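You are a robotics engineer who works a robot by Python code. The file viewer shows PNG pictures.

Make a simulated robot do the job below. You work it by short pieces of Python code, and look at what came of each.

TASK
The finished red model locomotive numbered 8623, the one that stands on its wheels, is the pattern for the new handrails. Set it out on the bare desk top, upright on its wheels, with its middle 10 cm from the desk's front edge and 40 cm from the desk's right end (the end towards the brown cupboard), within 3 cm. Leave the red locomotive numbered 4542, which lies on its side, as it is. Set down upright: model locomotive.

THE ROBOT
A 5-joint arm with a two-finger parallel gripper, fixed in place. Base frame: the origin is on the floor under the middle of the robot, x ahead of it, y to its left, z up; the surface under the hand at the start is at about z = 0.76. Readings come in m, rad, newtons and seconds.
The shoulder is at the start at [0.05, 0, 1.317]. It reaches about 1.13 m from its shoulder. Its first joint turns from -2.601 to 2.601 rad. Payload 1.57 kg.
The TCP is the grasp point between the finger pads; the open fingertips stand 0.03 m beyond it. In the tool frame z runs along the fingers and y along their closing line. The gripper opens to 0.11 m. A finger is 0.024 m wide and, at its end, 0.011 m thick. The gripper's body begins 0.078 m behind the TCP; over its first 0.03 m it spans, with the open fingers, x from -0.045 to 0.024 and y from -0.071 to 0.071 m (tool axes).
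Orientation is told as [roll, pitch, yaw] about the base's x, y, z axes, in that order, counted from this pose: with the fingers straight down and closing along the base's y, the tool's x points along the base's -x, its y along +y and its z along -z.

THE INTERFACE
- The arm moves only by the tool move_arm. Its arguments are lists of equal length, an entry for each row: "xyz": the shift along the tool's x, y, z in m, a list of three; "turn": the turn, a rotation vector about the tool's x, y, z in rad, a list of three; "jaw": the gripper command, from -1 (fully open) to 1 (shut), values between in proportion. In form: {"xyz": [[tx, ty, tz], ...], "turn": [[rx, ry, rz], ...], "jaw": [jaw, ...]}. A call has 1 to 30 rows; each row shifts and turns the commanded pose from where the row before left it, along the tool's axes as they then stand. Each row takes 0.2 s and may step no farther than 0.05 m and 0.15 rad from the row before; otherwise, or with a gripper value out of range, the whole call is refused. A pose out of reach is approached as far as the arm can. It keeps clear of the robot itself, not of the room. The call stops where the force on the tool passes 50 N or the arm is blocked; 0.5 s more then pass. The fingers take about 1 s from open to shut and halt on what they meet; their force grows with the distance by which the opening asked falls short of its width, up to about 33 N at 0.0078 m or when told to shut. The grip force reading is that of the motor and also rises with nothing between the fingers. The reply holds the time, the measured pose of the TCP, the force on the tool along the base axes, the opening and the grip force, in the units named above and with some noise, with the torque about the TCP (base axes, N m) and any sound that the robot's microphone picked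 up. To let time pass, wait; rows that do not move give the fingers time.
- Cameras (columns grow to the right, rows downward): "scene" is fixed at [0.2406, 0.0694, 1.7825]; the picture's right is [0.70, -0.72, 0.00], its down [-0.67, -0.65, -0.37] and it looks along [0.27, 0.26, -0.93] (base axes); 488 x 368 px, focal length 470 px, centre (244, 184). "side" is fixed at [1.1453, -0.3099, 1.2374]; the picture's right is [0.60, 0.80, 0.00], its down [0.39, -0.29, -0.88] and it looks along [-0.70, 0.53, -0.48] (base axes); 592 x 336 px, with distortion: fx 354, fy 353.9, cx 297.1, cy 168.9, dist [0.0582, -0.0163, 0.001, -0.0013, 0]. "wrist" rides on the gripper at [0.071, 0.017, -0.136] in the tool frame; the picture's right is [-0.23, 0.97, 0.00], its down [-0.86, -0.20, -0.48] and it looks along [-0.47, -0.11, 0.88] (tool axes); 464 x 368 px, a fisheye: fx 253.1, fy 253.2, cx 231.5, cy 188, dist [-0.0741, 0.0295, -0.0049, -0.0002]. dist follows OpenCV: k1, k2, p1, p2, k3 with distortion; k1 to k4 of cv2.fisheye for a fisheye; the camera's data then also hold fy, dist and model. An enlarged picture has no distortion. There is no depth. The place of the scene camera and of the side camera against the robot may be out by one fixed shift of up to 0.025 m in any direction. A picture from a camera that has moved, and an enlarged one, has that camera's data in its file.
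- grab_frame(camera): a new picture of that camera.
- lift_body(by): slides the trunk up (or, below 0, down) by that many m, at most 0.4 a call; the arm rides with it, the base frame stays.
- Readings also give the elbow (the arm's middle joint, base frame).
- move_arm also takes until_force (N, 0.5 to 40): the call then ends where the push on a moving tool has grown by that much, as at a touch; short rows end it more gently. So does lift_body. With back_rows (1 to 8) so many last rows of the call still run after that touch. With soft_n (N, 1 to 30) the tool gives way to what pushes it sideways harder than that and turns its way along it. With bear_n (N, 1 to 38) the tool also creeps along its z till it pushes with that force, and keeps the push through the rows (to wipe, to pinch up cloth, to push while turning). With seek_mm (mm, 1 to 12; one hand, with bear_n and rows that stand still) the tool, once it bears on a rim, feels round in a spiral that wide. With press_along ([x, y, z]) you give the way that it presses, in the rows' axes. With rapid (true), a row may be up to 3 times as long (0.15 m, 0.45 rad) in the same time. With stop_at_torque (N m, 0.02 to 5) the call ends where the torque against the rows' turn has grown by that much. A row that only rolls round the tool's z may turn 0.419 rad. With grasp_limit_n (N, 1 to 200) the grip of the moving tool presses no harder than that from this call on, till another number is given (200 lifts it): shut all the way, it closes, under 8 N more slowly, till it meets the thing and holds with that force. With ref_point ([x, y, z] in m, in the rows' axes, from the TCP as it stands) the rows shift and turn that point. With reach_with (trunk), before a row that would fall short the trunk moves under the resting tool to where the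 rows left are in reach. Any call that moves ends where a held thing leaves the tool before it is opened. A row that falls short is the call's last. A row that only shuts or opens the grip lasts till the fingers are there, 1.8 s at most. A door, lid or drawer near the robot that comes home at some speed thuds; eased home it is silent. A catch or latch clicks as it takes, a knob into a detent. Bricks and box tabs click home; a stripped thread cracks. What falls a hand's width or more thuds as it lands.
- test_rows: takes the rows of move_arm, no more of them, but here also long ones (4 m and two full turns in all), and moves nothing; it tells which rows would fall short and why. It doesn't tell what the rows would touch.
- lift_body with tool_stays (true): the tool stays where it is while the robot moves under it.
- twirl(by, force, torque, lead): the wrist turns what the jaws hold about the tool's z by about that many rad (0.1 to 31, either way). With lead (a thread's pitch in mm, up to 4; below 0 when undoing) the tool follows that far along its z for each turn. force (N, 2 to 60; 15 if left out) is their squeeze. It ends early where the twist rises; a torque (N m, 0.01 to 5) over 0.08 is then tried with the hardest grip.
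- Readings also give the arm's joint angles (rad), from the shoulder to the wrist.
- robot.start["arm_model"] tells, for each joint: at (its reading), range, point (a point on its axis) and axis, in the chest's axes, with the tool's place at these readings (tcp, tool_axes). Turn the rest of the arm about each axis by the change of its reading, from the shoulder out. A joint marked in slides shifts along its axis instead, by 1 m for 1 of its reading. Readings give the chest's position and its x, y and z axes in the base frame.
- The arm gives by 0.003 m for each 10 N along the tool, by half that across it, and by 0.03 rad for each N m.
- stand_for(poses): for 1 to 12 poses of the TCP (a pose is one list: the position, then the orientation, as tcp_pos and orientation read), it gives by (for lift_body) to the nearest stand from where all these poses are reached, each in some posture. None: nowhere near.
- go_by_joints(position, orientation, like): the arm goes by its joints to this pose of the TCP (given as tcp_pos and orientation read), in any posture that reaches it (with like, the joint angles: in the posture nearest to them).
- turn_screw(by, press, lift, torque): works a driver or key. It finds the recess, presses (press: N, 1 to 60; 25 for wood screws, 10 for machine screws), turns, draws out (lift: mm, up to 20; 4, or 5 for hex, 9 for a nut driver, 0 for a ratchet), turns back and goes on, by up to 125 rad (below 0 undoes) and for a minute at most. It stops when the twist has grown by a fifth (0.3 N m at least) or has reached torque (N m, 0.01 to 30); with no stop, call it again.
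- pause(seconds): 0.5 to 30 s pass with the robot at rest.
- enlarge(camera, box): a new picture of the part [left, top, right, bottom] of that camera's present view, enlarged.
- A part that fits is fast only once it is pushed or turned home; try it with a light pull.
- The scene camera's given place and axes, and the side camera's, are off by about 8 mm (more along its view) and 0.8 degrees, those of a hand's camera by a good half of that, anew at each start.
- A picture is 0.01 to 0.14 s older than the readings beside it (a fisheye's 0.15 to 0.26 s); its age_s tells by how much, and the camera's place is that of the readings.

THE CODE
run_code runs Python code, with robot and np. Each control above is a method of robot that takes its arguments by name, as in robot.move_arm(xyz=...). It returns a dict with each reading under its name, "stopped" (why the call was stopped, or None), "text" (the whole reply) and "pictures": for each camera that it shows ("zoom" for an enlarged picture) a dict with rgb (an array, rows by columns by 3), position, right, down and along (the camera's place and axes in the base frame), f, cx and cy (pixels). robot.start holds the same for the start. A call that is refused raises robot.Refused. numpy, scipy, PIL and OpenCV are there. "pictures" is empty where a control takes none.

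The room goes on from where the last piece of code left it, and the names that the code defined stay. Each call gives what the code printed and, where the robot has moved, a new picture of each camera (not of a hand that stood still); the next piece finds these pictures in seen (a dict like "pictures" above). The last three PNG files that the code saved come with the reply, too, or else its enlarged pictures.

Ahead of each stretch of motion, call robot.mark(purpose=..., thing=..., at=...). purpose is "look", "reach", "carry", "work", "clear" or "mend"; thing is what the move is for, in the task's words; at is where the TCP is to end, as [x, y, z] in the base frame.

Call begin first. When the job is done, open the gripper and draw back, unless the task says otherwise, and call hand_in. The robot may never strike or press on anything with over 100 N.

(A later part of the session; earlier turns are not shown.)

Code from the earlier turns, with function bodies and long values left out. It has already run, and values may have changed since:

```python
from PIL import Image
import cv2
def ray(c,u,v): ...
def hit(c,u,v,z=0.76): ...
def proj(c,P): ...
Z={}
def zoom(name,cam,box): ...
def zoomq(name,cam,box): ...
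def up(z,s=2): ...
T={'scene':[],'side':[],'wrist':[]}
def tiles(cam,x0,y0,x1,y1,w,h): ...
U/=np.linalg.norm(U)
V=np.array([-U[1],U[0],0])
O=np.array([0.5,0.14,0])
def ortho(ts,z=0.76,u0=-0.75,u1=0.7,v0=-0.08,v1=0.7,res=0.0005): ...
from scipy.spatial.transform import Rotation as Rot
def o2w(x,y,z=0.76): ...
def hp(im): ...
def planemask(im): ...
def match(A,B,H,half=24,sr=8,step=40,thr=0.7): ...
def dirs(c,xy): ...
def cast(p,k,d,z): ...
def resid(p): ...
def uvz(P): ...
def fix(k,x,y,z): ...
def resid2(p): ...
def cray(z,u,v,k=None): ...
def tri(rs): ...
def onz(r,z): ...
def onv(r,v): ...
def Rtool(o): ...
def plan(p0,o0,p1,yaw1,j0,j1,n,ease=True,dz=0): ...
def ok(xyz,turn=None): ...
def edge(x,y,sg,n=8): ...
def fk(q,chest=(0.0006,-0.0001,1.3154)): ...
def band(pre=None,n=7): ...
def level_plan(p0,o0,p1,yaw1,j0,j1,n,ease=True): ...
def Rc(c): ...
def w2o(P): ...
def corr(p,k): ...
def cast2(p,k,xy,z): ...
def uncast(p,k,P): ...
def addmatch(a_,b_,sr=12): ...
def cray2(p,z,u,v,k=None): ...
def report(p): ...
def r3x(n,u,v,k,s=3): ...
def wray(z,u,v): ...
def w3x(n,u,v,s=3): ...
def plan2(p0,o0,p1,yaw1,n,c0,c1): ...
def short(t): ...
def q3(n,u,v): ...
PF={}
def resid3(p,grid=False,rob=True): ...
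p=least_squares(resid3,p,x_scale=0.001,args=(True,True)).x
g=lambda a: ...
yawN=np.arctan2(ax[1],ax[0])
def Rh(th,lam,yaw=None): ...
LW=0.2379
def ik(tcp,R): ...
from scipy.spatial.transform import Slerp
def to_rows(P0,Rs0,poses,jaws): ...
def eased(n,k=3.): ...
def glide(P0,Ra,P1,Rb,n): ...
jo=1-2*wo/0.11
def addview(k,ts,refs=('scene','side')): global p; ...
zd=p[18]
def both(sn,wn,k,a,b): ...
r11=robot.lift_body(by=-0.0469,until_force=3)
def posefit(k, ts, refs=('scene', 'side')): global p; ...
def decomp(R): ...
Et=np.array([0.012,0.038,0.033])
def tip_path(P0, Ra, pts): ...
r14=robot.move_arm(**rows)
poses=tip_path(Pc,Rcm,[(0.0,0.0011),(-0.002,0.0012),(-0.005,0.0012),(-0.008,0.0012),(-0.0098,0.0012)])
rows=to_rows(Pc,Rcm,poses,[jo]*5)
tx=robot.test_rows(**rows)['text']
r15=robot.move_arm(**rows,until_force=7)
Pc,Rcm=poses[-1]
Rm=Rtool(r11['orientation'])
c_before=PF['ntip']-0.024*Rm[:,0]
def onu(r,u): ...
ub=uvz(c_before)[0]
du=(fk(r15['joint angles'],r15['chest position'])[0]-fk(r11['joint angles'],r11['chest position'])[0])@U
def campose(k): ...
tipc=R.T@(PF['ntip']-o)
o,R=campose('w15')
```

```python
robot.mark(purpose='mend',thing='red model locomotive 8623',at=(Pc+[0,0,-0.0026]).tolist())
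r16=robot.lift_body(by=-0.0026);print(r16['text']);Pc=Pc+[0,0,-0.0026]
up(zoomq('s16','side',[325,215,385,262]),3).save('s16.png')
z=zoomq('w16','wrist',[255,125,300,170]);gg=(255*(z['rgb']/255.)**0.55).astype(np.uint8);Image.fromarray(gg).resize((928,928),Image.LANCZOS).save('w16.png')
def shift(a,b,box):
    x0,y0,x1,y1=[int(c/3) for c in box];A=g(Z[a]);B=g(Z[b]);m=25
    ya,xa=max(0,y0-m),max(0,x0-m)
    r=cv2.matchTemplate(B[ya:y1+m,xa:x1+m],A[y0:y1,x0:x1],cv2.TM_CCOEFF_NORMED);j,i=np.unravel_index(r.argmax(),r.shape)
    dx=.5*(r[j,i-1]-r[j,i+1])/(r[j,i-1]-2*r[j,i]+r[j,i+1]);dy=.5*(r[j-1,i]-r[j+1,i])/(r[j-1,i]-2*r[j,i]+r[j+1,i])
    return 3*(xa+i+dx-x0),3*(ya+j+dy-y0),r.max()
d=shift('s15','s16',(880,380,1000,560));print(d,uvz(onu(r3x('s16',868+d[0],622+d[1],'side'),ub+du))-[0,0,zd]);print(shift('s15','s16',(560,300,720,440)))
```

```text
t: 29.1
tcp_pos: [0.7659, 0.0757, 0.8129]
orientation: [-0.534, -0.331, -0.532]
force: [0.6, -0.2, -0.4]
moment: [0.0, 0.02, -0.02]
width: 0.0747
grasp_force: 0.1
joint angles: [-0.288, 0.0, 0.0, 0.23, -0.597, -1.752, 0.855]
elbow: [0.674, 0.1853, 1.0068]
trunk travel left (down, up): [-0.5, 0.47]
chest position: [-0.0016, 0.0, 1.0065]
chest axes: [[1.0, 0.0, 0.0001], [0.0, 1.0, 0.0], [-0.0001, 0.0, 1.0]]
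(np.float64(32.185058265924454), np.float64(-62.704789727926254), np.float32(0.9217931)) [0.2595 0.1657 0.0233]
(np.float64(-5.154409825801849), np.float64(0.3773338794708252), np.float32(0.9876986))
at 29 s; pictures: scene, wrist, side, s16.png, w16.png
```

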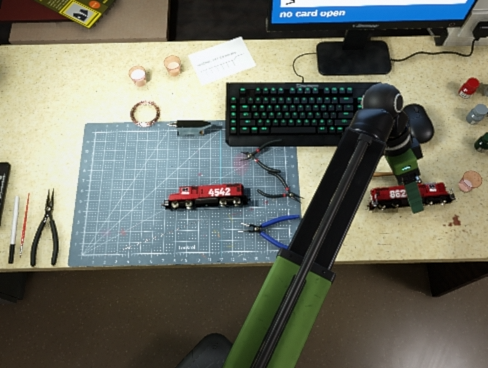

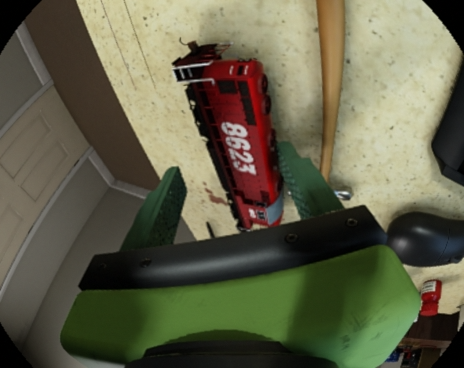

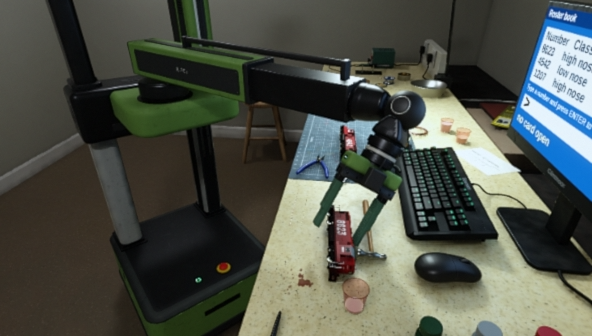

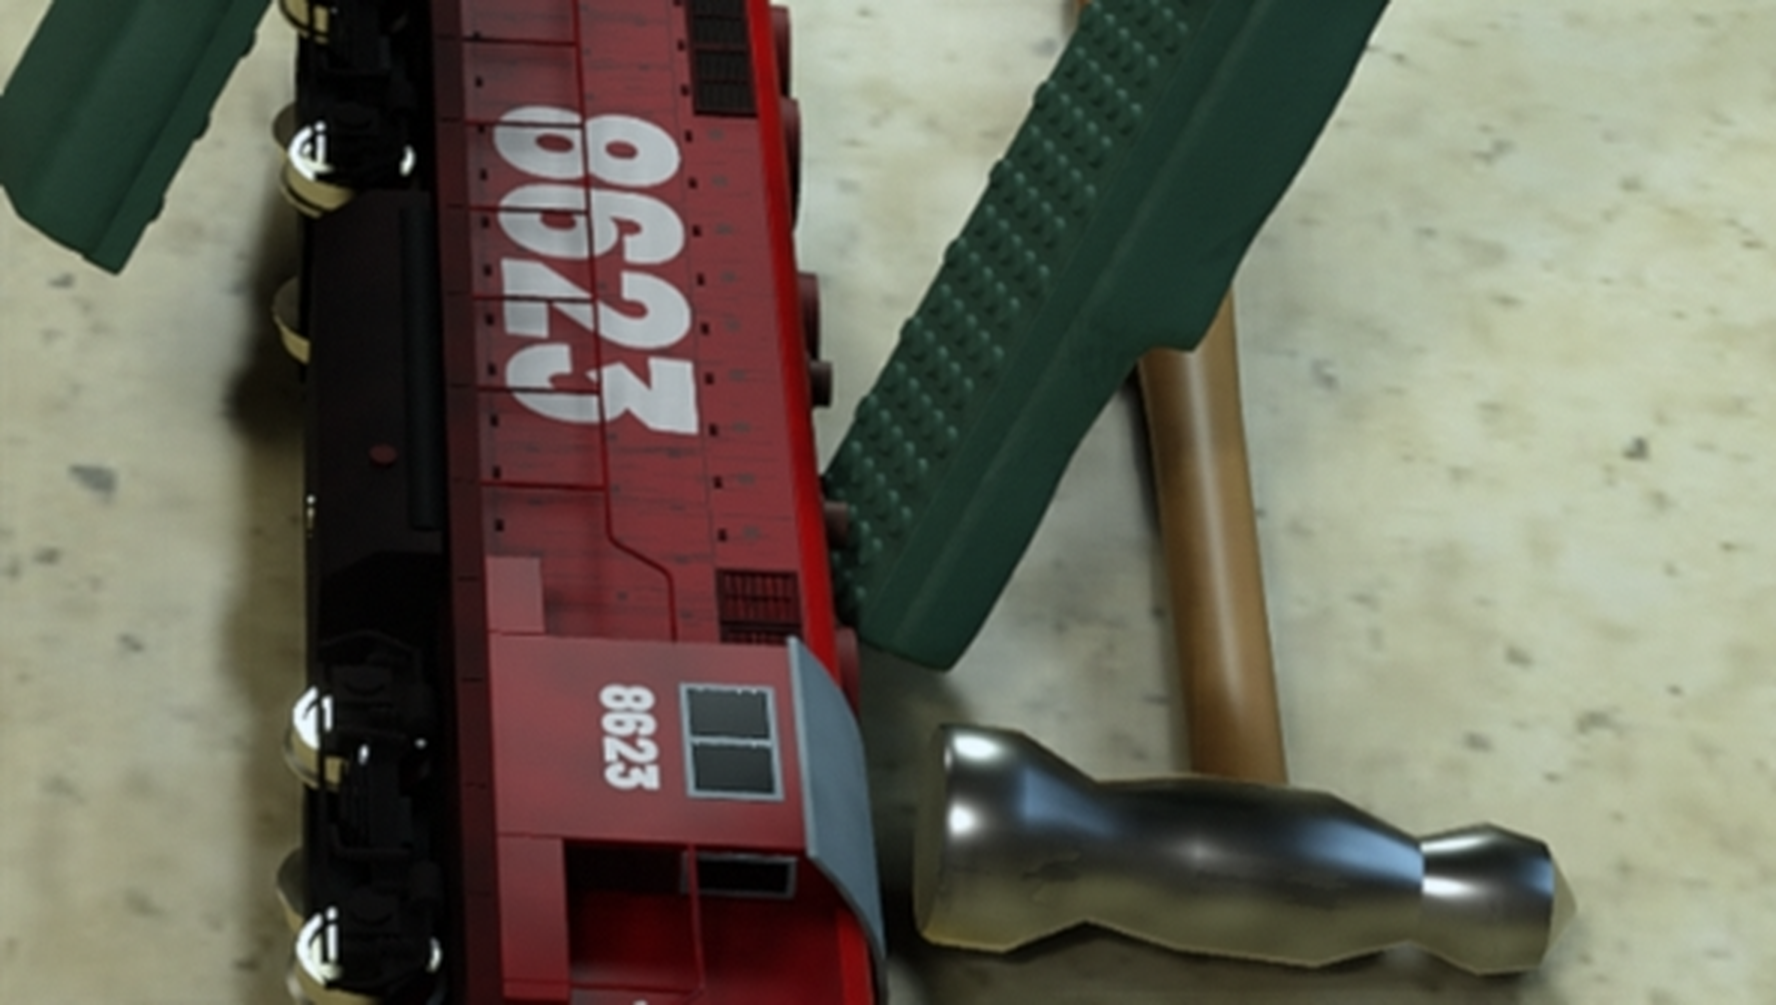

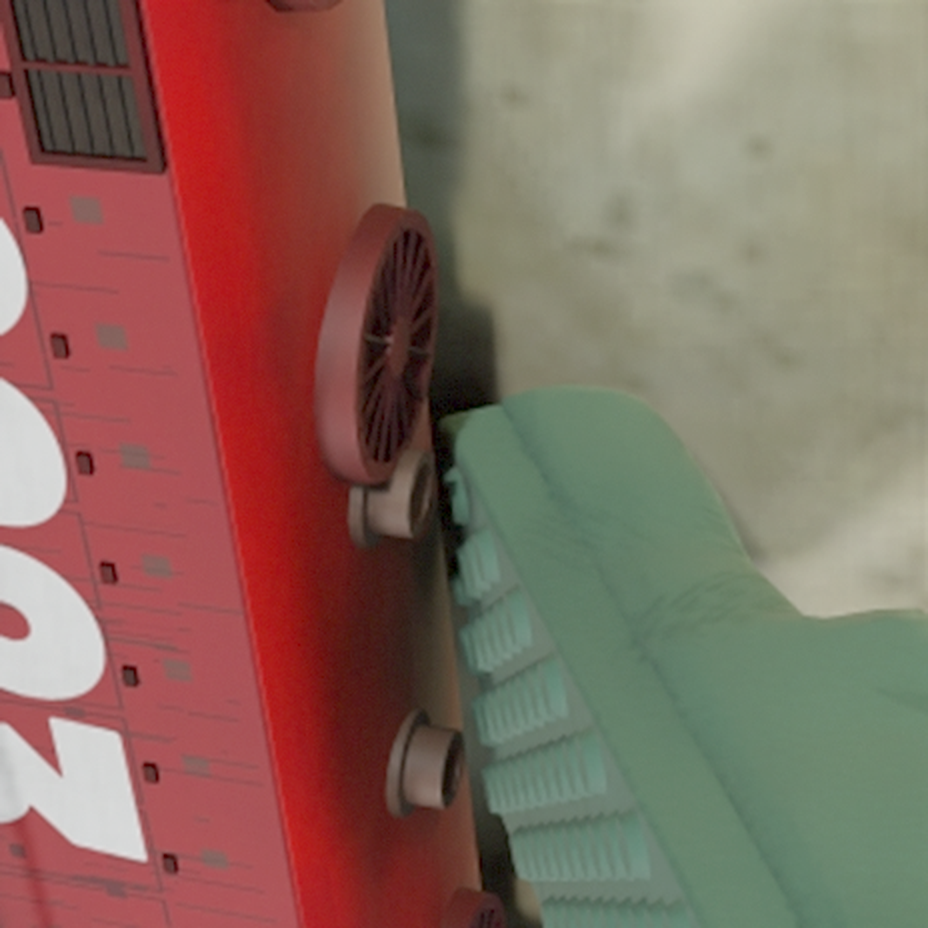

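```python
ws=[0.0715,0.068,0.0645]
robot.mark(purpose='mend',thing='red model locomotive 8623',at=Pc.tolist())
r17=robot.move_arm(xyz=[[0,0,0]]*3,turn=[[0,0,0]]*3,jaw=[1-2*w_/0.11 for w_ in ws]);print(r17['text'])
jo=1-2*ws[-1]/0.11;Et=np.array([0.012,ws[-1]/2+0.0005,0.033])
up(zoomq('s17','side',[325,215,385,262]),3).save('s17.png')
print('number',shift('s16','s17',(560,300,720,440)),'grille',shift('s16','s17',(700,550,810,650)),'tank',shift('s16','s17',(350,420,420,490)),'finger',shift('s16','s17',(1100,280,1260,400)))
up(zoomq('s17b','side',[315,240,375,290]),2).save('s17b.png')
```

```text
t: 29.9
tcp_pos: [0.7673, 0.0743, 0.8105]
orientation: [-0.534, -0.331, -0.532]
force: [0.5, 0.4, 0.1]
mean force: [0.28, 0.0, -0.31]
moment: [0.0, 0.0, 0.0]
width: 0.0647
grasp_force: 0.0
joint angles: [-0.288, 0.0, 0.0, 0.23, -0.597, -1.752, 0.855]
elbow: [0.6756, 0.1836, 1.0059]
joints allow a turn about the tool's z of: [2.094, -3.84]
trunk travel left (down, up): [-0.5, 0.47]
chest position: [-0.0008, 0.0011, 1.0043]
chest axes: [[1.0, 0.0, 0.0001], [0.0, 1.0, 0.0], [-0.0001, 0.0, 1.0]]
number (np.float64(-53.23892095685005), np.float64(-2.2580139487981796), np.float32(0.9793262)) grille (np.float64(-50.82171015813947), np.float64(-3.072265561670065), np.float32(0.98963726)) tank (np.float64(-51.577048659324646), np.float64(0.07038349471986294), np.float32(0.9654392)) finger (np.float64(-6.953936576843262), np.float64(-73.55007192492485), np.float32(0.9337806))
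at 30 s; pictures: scene, wrist, side, s17.png, s17b.png
```

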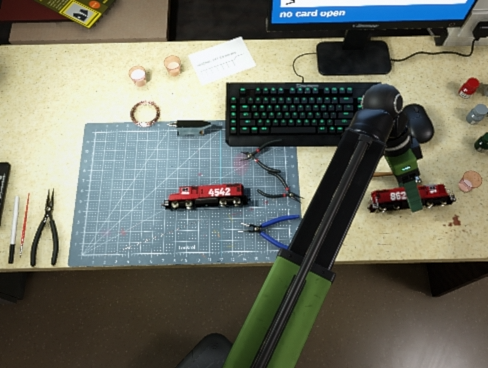

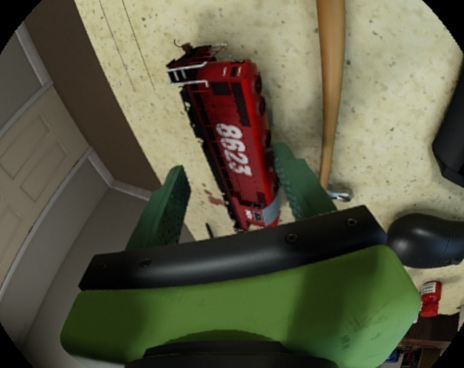

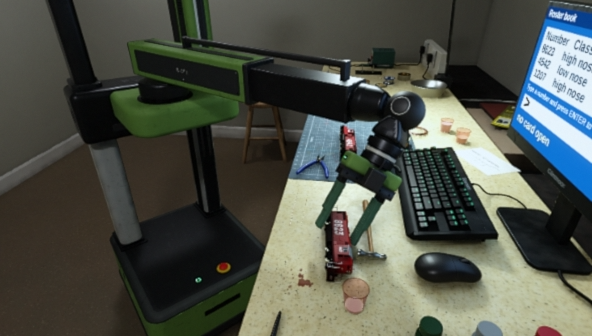

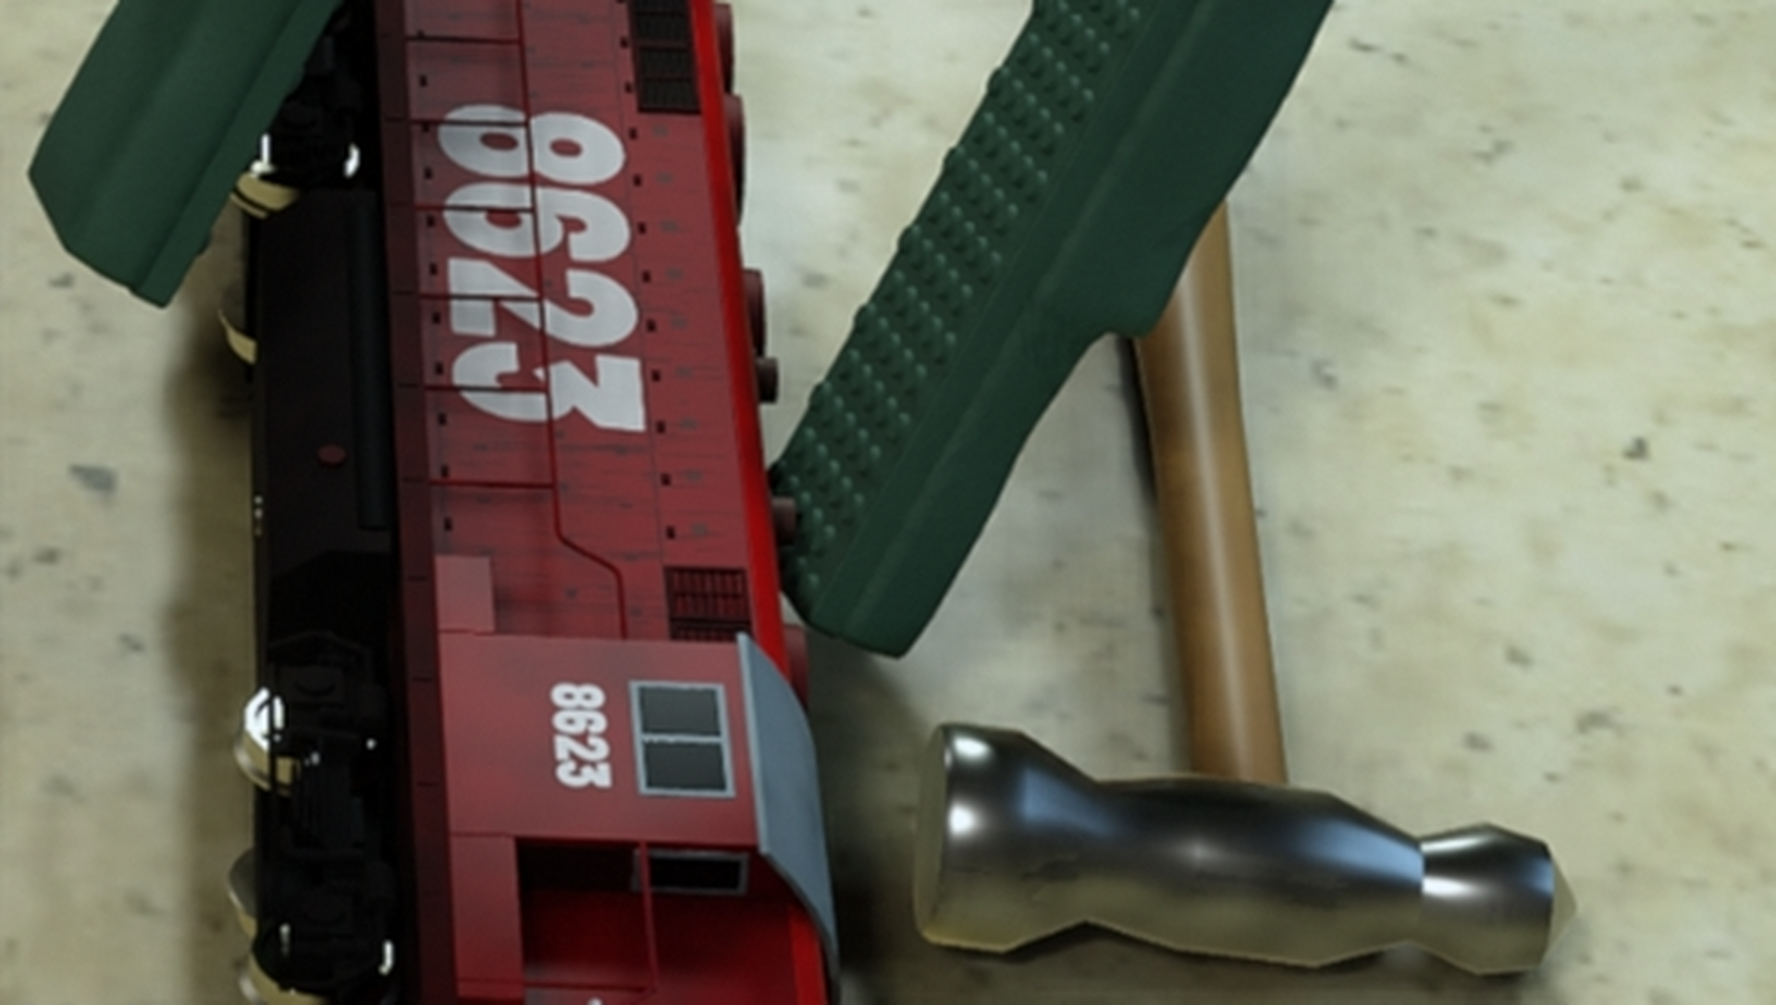

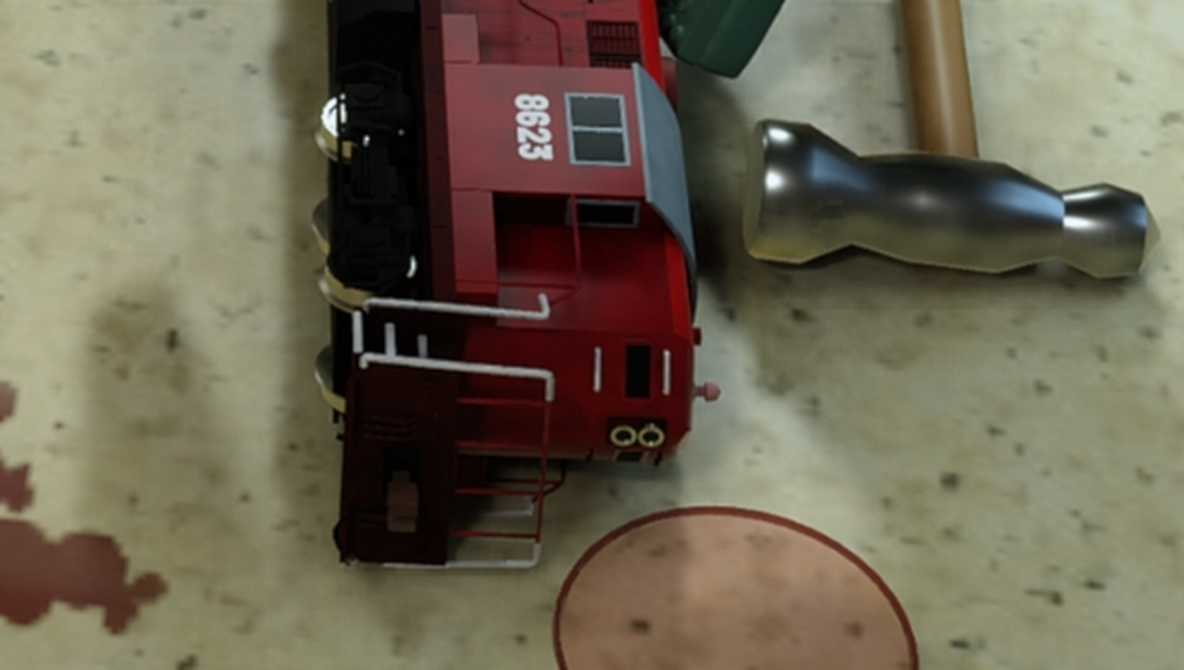

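```python
LT=0.036;OFF=0.001*U+0.0017*V+np.array([0,0,-0.0005])
# present heading of the locomotive, from the side picture
wA=onz(r3x('s17',700,111,'side'),zd+.029);wB=onz(r3x('s17',745,568,'side'),zd+.029)
wA0=onz(r3x('s11',773,116,'side'),zd+.029);wB0=onz(r3x('s11',808,573,'side'),zd+.029)
dy=np.arctan2(*(wB-wA)[1::-1])-np.arctan2(*(wB0-wA0)[1::-1]);print(dy)
yawN=yawN+dy;Ul=np.array([np.cos(yawN),np.sin(yawN),0]);Vl=np.array([-Ul[1],Ul[0],0])
stack=onz(r3x('s17',796,520,'side'),zd+0.0191);print('stack top',uvz(stack))
roof=stack-0.003*Vl;roof[2]=zd+0.0085
R2=Rh(np.radians(21),0);P2=roof-OFF-R2@np.array([0,0.0255,LT])
Wz_now=(Pc-LW*Rcm[:,2])[2];Wz2=(P2-LW*R2[:,2])[2];print(P2,ik(P2,R2),Wz_now,Wz2,r17['chest position'])
for th in (0,-30,-40,-50): 
    R=Rh(np.radians(th),0);print(th,ik(O+0.207*U+0.11*V+[0,0,zd+0.028]-LT*R[:,2],R))
up_by=float(Wz2-r17['chest position'][2]+0.004);print(up_by)
robot.mark(purpose='mend',thing='red model locomotive 8623',at=P2.tolist())
r18=robot.move_arm(xyz=[[0,0,0]],turn=[[0,0,0]],jaw=[1-2*0.072/0.11],grasp_limit_n=20);print(r18['force'],r18['width'])
r19=robot.lift_body(by=up_by);print(r19['text']);Pc=Pc+[0,0,up_by]
def glide2(P0,Ra,P1,Rb,n,ref,k=3.):
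    Wz=(P0-LW*Ra[:,2])[2];sl=Slerp([0,1],Rot.from_matrix([Ra,Rb]));out=[];A=P0+Ra@ref;B=P1+Rb@ref
    for s_ in np.clip(eased(n,k),0,1):
        R=sl(s_).as_matrix();P=A+(B-A)*s_-R@ref;P[2]=Wz+LW*R[2,2];out.append((P,R))
    return out
poses=glide2(Pc,Rcm,P2,R2,8,np.array([0,0.035,LT]))
wj=np.linspace(0.072,0.066,8)
for (P,R),w_ in zip(poses,wj):
    print([ (np.array([(Q-roof)@Ul,(Q-roof)@Vl,Q[2]-zd])*1000).round(1) for Q in [P+OFF+R@np.array([x,y,LT]) for x,y in [(0.012,w_/2),(-0.012,w_/2+0.011),(0.012,-w_/2),(-0.012,-w_/2)]]])
rows=to_rows(Pc,Rcm,poses,[1-2*0.072/0.11]*5+[1-2*0.066/0.11]*3);print(robot.test_rows(**rows)['text'])
```

```text
0.021573397913768333
stack top [0.2502 0.1569 0.7725]
[0.7776 0.0654 0.8051] {'ext': np.float64(0.273), 'q6': np.float64(-1.846), 'Wz': np.float64(1.0272), 'Wuv': array([0.2435, 0.2263])} 1.00412040787261 1.0272027407652082 [-0.0008, 0.0011, 1.0043]
0 {'ext': np.float64(0.159), 'q6': np.float64(-1.571), 'Wz': np.float64(1.0553), 'Wuv': array([0.207, 0.11 ])}
-30 {'ext': np.float64(0.068), 'q6': np.float64(-1.266), 'Wz': np.float64(1.0186), 'Wuv': array([ 0.2179, -0.0265])}
-40 {'ext': np.float64(0.045), 'q6': np.float64(-1.206), 'Wz': np.float64(0.9912), 'Wuv': array([ 0.221 , -0.0655])}
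-50 {'ext': np.float64(0.027), 'q6': np.float64(-1.169), 'Wz': np.float64(0.9574), 'Wuv': array([ 0.2237, -0.0992])}
0.026902740765208263
[0.8, 0.2, -0.3] 0.0718
t: 31.7
tcp_pos: [0.7655, 0.0754, 0.8388]
orientation: [-0.534, -0.331, -0.532]
force: [-0.5, 0.2, 0.4]
moment: [-0.04, -0.01, 0.0]
width: 0.0718
grasp_force: 0.0
joint angles: [-0.288, 0.0, 0.0, 0.23, -0.595, -1.752, 0.855]
elbow: [0.6747, 0.1839, 1.033]
trunk travel left (down, up): [-0.527, 0.443]
chest position: [0.0007, 0.0002, 1.0315]
chest axes: [[1.0, 0.0, 0.0001], [0.0, 1.0, 0.0], [-0.0001, 0.0, 1.0]]
[array([-12.4,   3.7,  30.8]), array([10.4, 16.9, 33.2]), array([-14.1, -59.8,  64.7]), array([  8.4, -56.3,  72.2])]
[array([-12.4,   4.1,  26.5]), array([10.6, 16.9, 28.2]), array([-13.7, -59.2,  59.1]), array([  9.1, -56.1,  65.9])]
[array([-12.4,   4.8,  20.9]), array([10.9, 17. , 21.6]), array([-13.3, -58.4,  51.8]), array([ 10. , -56. ,  57.3])]
[array([-12.4,   5.5,  16.4]), array([11.2, 17.2, 15.9]), array([-12.9, -57.6,  45.6]), array([ 10.7, -55.8,  49.7])]
[array([-12.3,   6.1,  13. ]), array([11.5, 17.3, 11.4]), array([-12.5, -56.7,  40.4]), array([ 11.3, -55.6,  43.2])]
[array([-12.2,   6.8,  10.7]), array([11.8, 17.5,  7.9]), array([-12.2, -55.9,  36.3]), array([ 11.7, -55.3,  37.7])]
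[array([-12.1,   7.1,   9.8]), array([11.9, 17.5,  6.3]), array([-12.1, -55.2,  34.2]), array([ 11.9, -55. ,  34.7])]
[array([-12. ,   7. ,   9.6]), array([12. , 17.3,  5.7]), array([-12. , -54.6,  33.3]), array([ 12. , -54.6,  33.3])]
every row is in reach
at 32 s; pictures: scene, wrist, side
```

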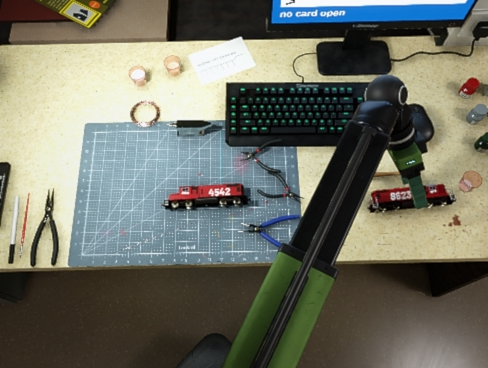

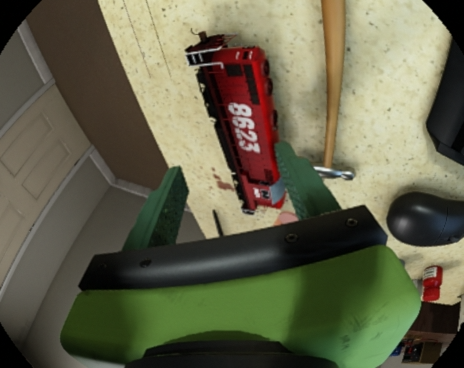

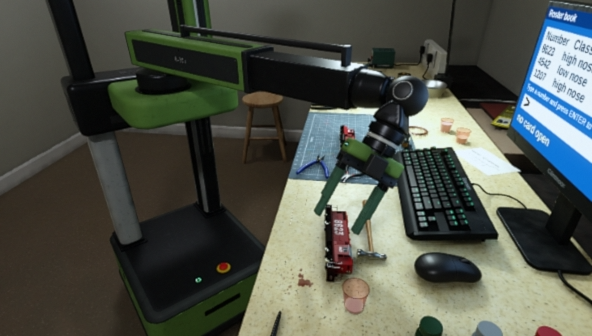

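```python
robot.mark(purpose='mend',thing='red model locomotive 8623',at=P2.tolist())
r20=robot.move_arm(**rows);print(r20['text']);Pc,Rcm=poses[-1];print(Pc,decomp(Rtool(r20['orientation'])))
up(zoomq('s20','side',[312,212,376,258]),3).save('s20.png')
z=zoomq('w20','wrist',[170,95,310,225]);gg=(255*(z['rgb']/255.)**0.65).astype(np.uint8);Image.fromarray(gg).resize((1392,1392),Image.LANCZOS).save('w20.png')
```

```text
t: 33.8
tcp_pos: [0.7766, 0.0656, 0.8096]
orientation: [-0.379, 0.007, -0.695]
force: [-0.1, -1.1, 0.0]
moment: [0.03, 0.01, 0.01]
width: 0.0658
grasp_force: 0.2
joint angles: [-0.168, 0.0, 0.0, 0.276, -0.248, -1.859, 0.824]
elbow: [0.738, 0.1162, 1.0302]
joints allow a turn about the tool's z of: [2.094, -1.047]
trunk travel left (down, up): [-0.527, 0.443]
chest position: [0.0003, 0.0009, 1.0314]
chest axes: [[1.0, 0.0, 0.0001], [0.0, 1.0, -0.0001], [-0.0001, 0.0001, 1.0]]
[0.7776 0.0654 0.8089] [  0.258  -21.7145   0.4317]
at 34 s; pictures: scene, wrist, side, s20.png, w20.png
```

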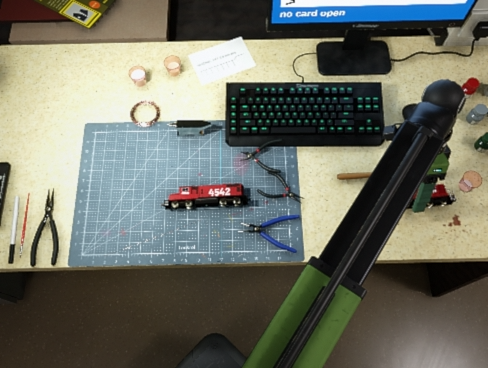

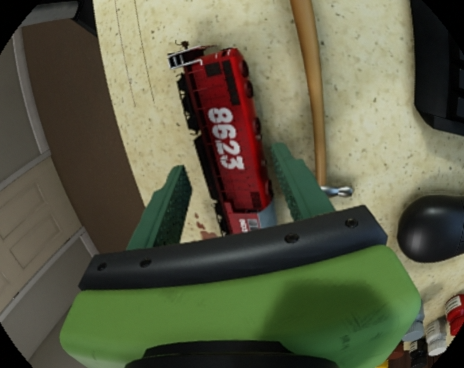

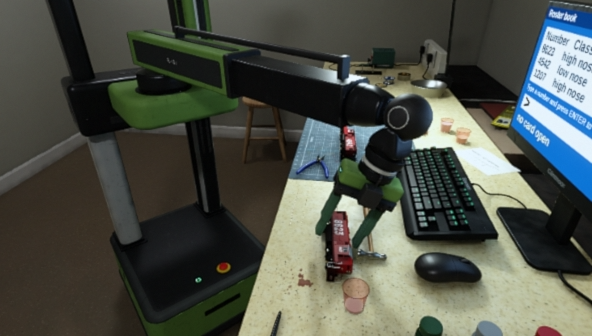

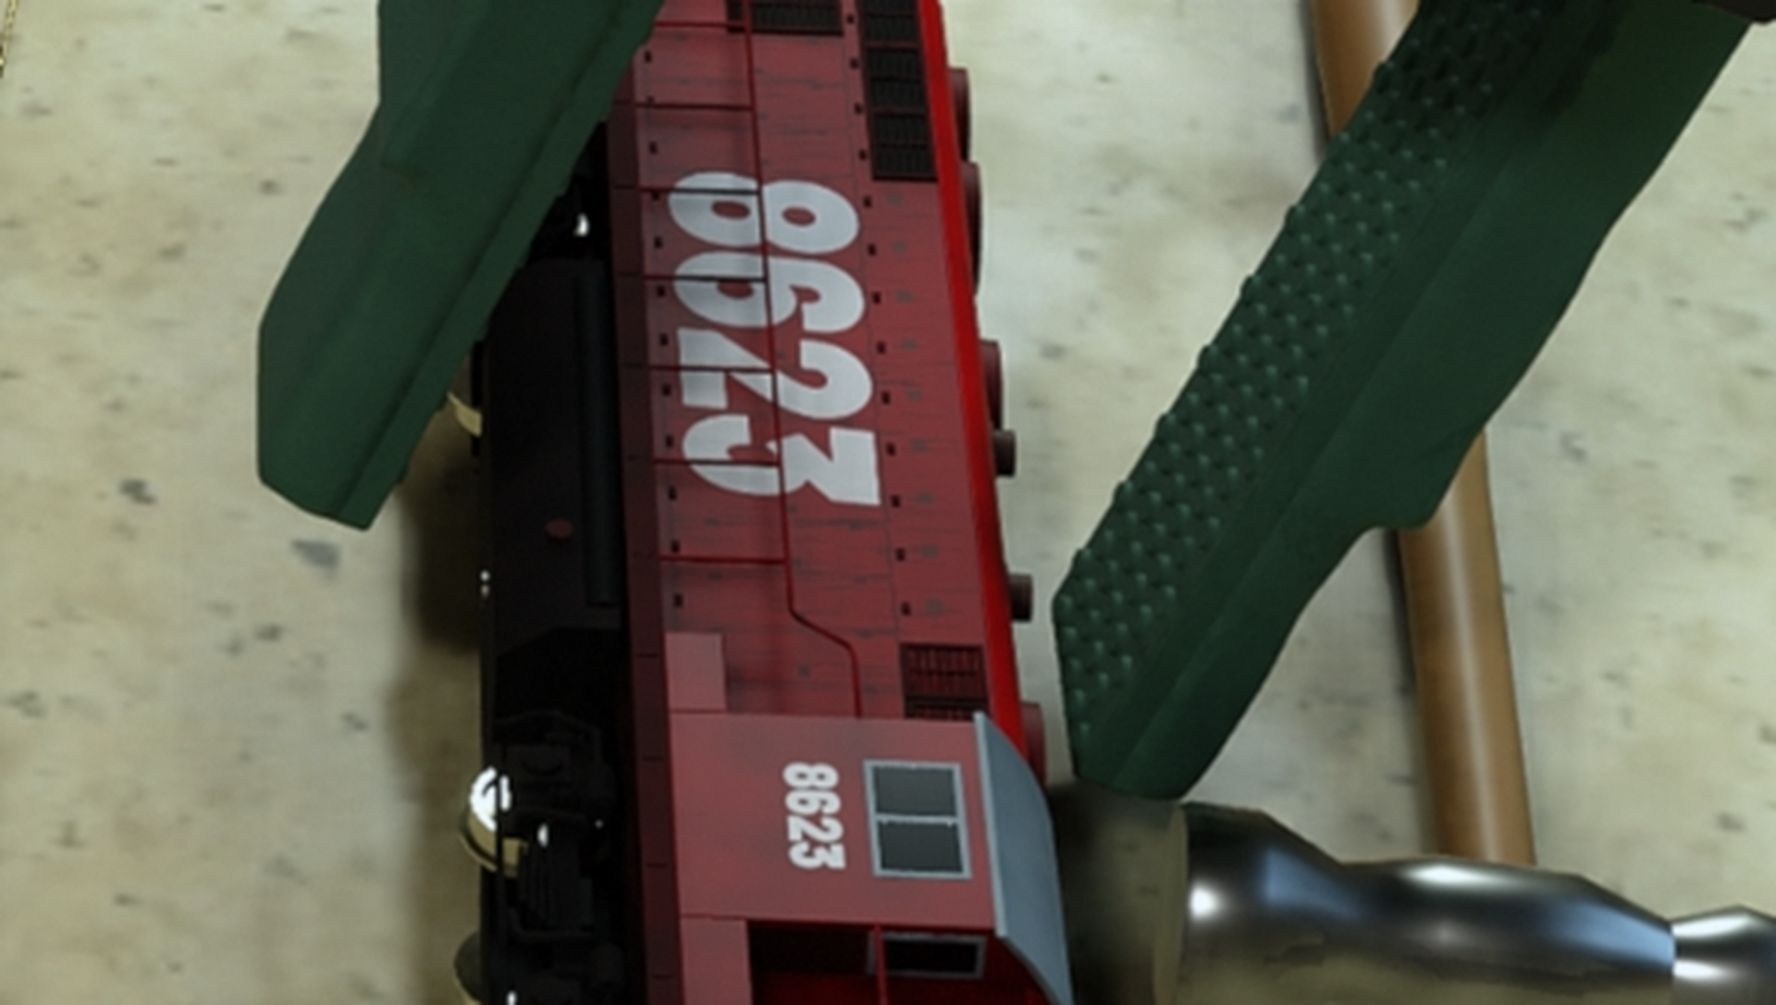

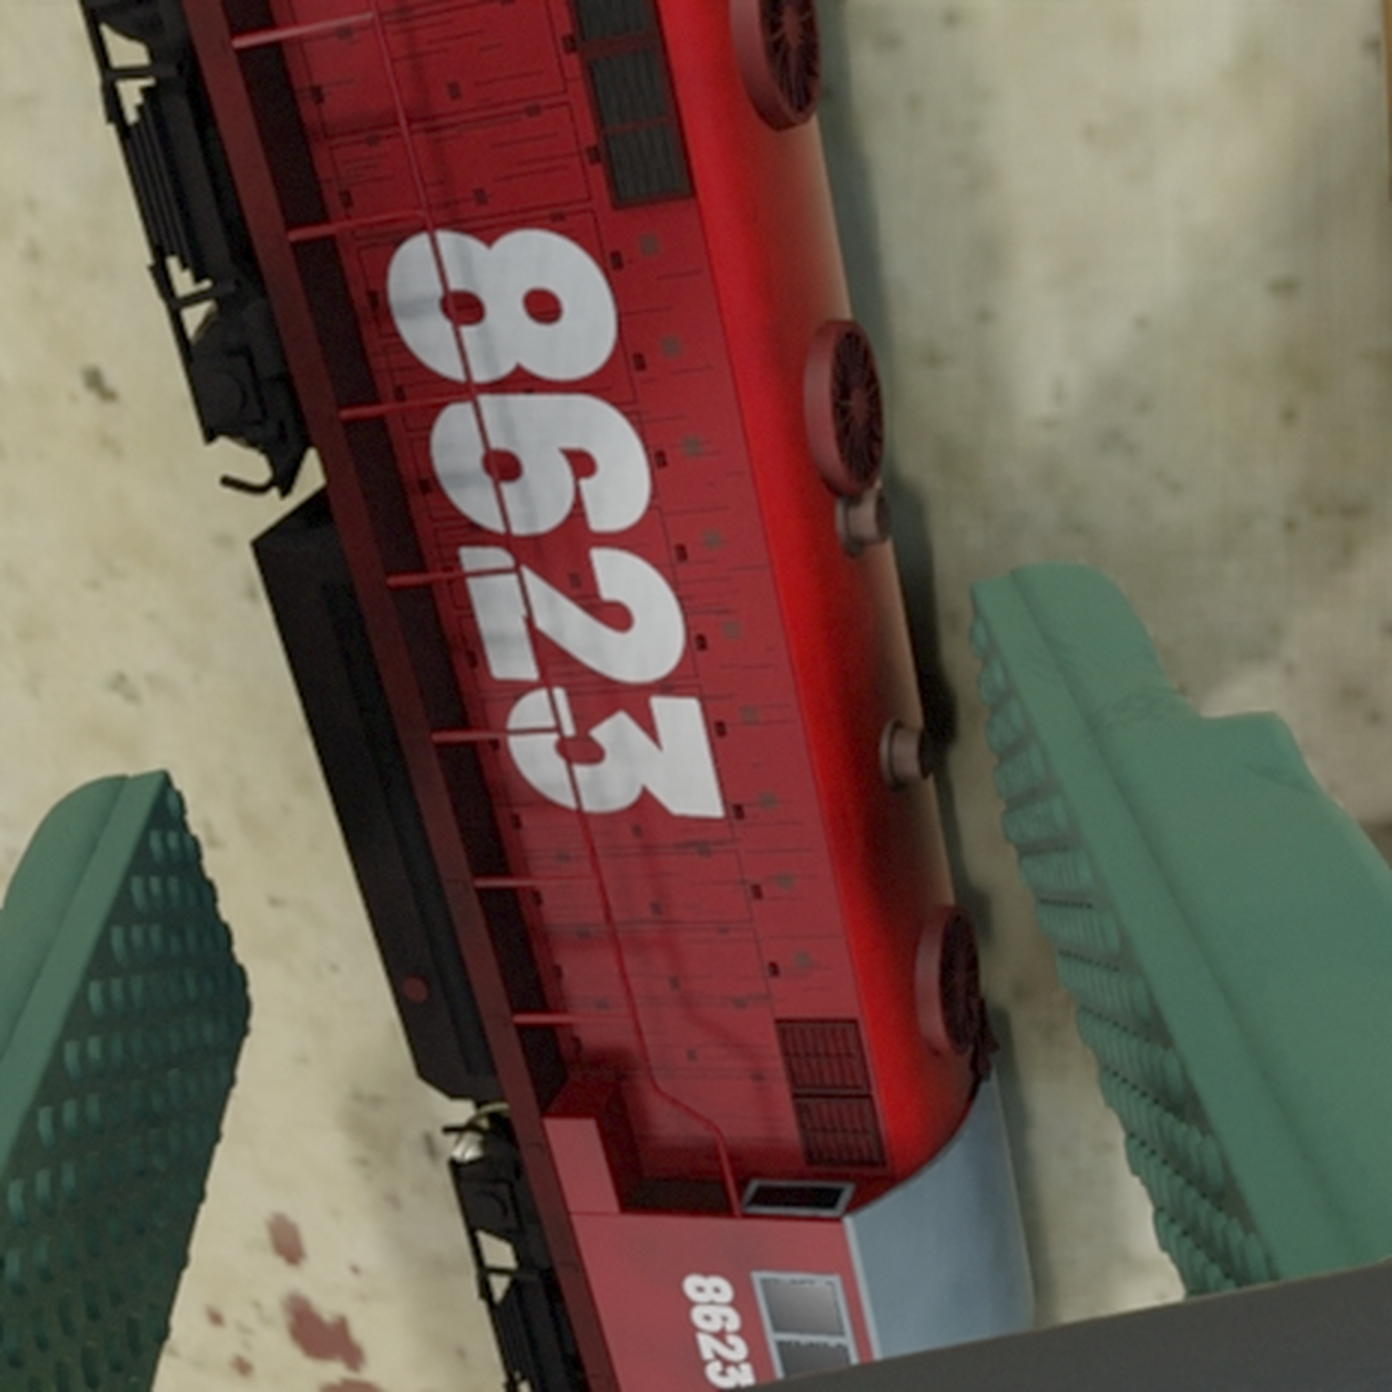

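```python
posefit('w20',tiles('wrist',110,0,410,200,100,100))
def loc(Q): return (np.array([(Q-roof)@Ul,(Q-roof)@Vl,Q[2]-zd])*1000).round(1)
for n,a,b in [('far tip',(1053,602),(972,587)),('near tip',(368,529),(249,998)),('stack',(1032,596),(924,750)),('3top',(879,505),(723,817)),('grille',(936,180),(692,197)),('tank corner +U',(496,660),(420,1078)),('tank shoulder',(553,628),(470,1098)),('filler',(559,528),(415,989)),('cab',(976,715),(843,1218))]:
    P,e=both('s20','w20','w20',a,b);PF['m'+n]=P;print(n,loc(P),e)
print('tank corner -U',loc(onz(r3x('w20',252,544,'w20'),PF['mtank corner +U'][2])))
print('wheel rim',loc(onz(r3x('s20',460,822,'side'),zd+0.026)),loc(onz(r3x('s20',454,972,'side'),zd+0.009)))
P,o=fk(r20['joint angles'],r20['chest position']);print('model',loc(P+OFF+Rtool(o)@[0.012,0.034,LT]),loc(P+OFF+Rtool(o)@[-0.012,-0.034,LT]))
Image.new('RGB',(8,8)).save('x.png')
```

```text
scene w20 39 0.0
side w20 22 0.0
w20 [ 0.003   0.0003 -0.0038 -0.0066 -0.0025  0.0008] 0.0605348271440348
far tip [-10.1   6.2  10.1] [0. 0.]
near tip [ 12.6 -56.8  34.9] [0.2 0.2]
stack [-0.1  2.9 19. ] [0.1 0.1]
3top [  0.  -11.2  28.9] [0. 0.]
grille [-47.1  -2.8  29.2] [0. 0.]
tank corner +U [ 24.  -45.6  30.2] [0.1 0.1]
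tank shoulder [ 23.9 -40.   33.3] [1. 1.]
filler [ 11.9 -40.   34.9] [0.1 0.1]
cab [34.6 -5.9 35.1] [0.1 0.1]
tank corner -U [-26.8 -45.1  30.2]
wheel rim [ 39.7 -48.9  26. ] [ 39.4 -48.7   9. ]
model [-13.4   9.1  10.5] [ 11.  -54.1  35.4]
at 34 s; pictures: x.png
```

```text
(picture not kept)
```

```python
robot.mark(purpose='mend',thing='red model locomotive 8623',at=(Pc+[0,0,-0.0047]).tolist())
r21=robot.lift_body(by=-0.0047);print(r21['tcp_pos'],r21['force']);Pc=Pc+[0,0,-0.0047]
r22=robot.move_arm(xyz=[[0,0,0]]*4,turn=[[0,0,0]]*4,jaw=[1-2*0.058/0.11,1-2*0.054/0.11,1,1],grasp_limit_n=20);print(r22['text'])
def look(n,sbox=[312,212,376,258],wbox=[170,95,310,225]):
    up(zoomq('s'+n,'side',sbox),3).save('s'+n+'.png')
    z=zoomq('w'+n,'wrist',wbox);gg=(255*(z['rgb']/255.)**0.65).astype(np.uint8);Image.fromarray(gg).resize((1392,1392),Image.LANCZOS).save('w'+n+'.png')
look('22')
```

```text
[0.7768, 0.066, 0.8059] [-0.5, -0.3, -0.8]
t: 35.6
tcp_pos: [0.7768, 0.066, 0.8058]
orientation: [-0.378, 0.007, -0.695]
force: [0.2, 0.0, 0.6]
mean force: [0.12, 0.19, 0.03]
moment: [-0.02, -0.01, 0.0]
width: 0.0493
grasp_force: 19.4
joint angles: [-0.168, 0.0, 0.0, 0.276, -0.248, -1.859, 0.826]
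elbow: [0.7351, 0.1163, 1.0267]
joints allow a turn about the tool's z of: [2.094, -1.047]
trunk travel left (down, up): [-0.522, 0.448]
chest position: [0.0005, 0.0, 1.0262]
chest axes: [[1.0, 0.0, -0.0001], [0.0, 1.0, -0.0001], [0.0001, 0.0001, 1.0]]
at 36 s; pictures: scene, wrist, side, s22.png, w22.png
```

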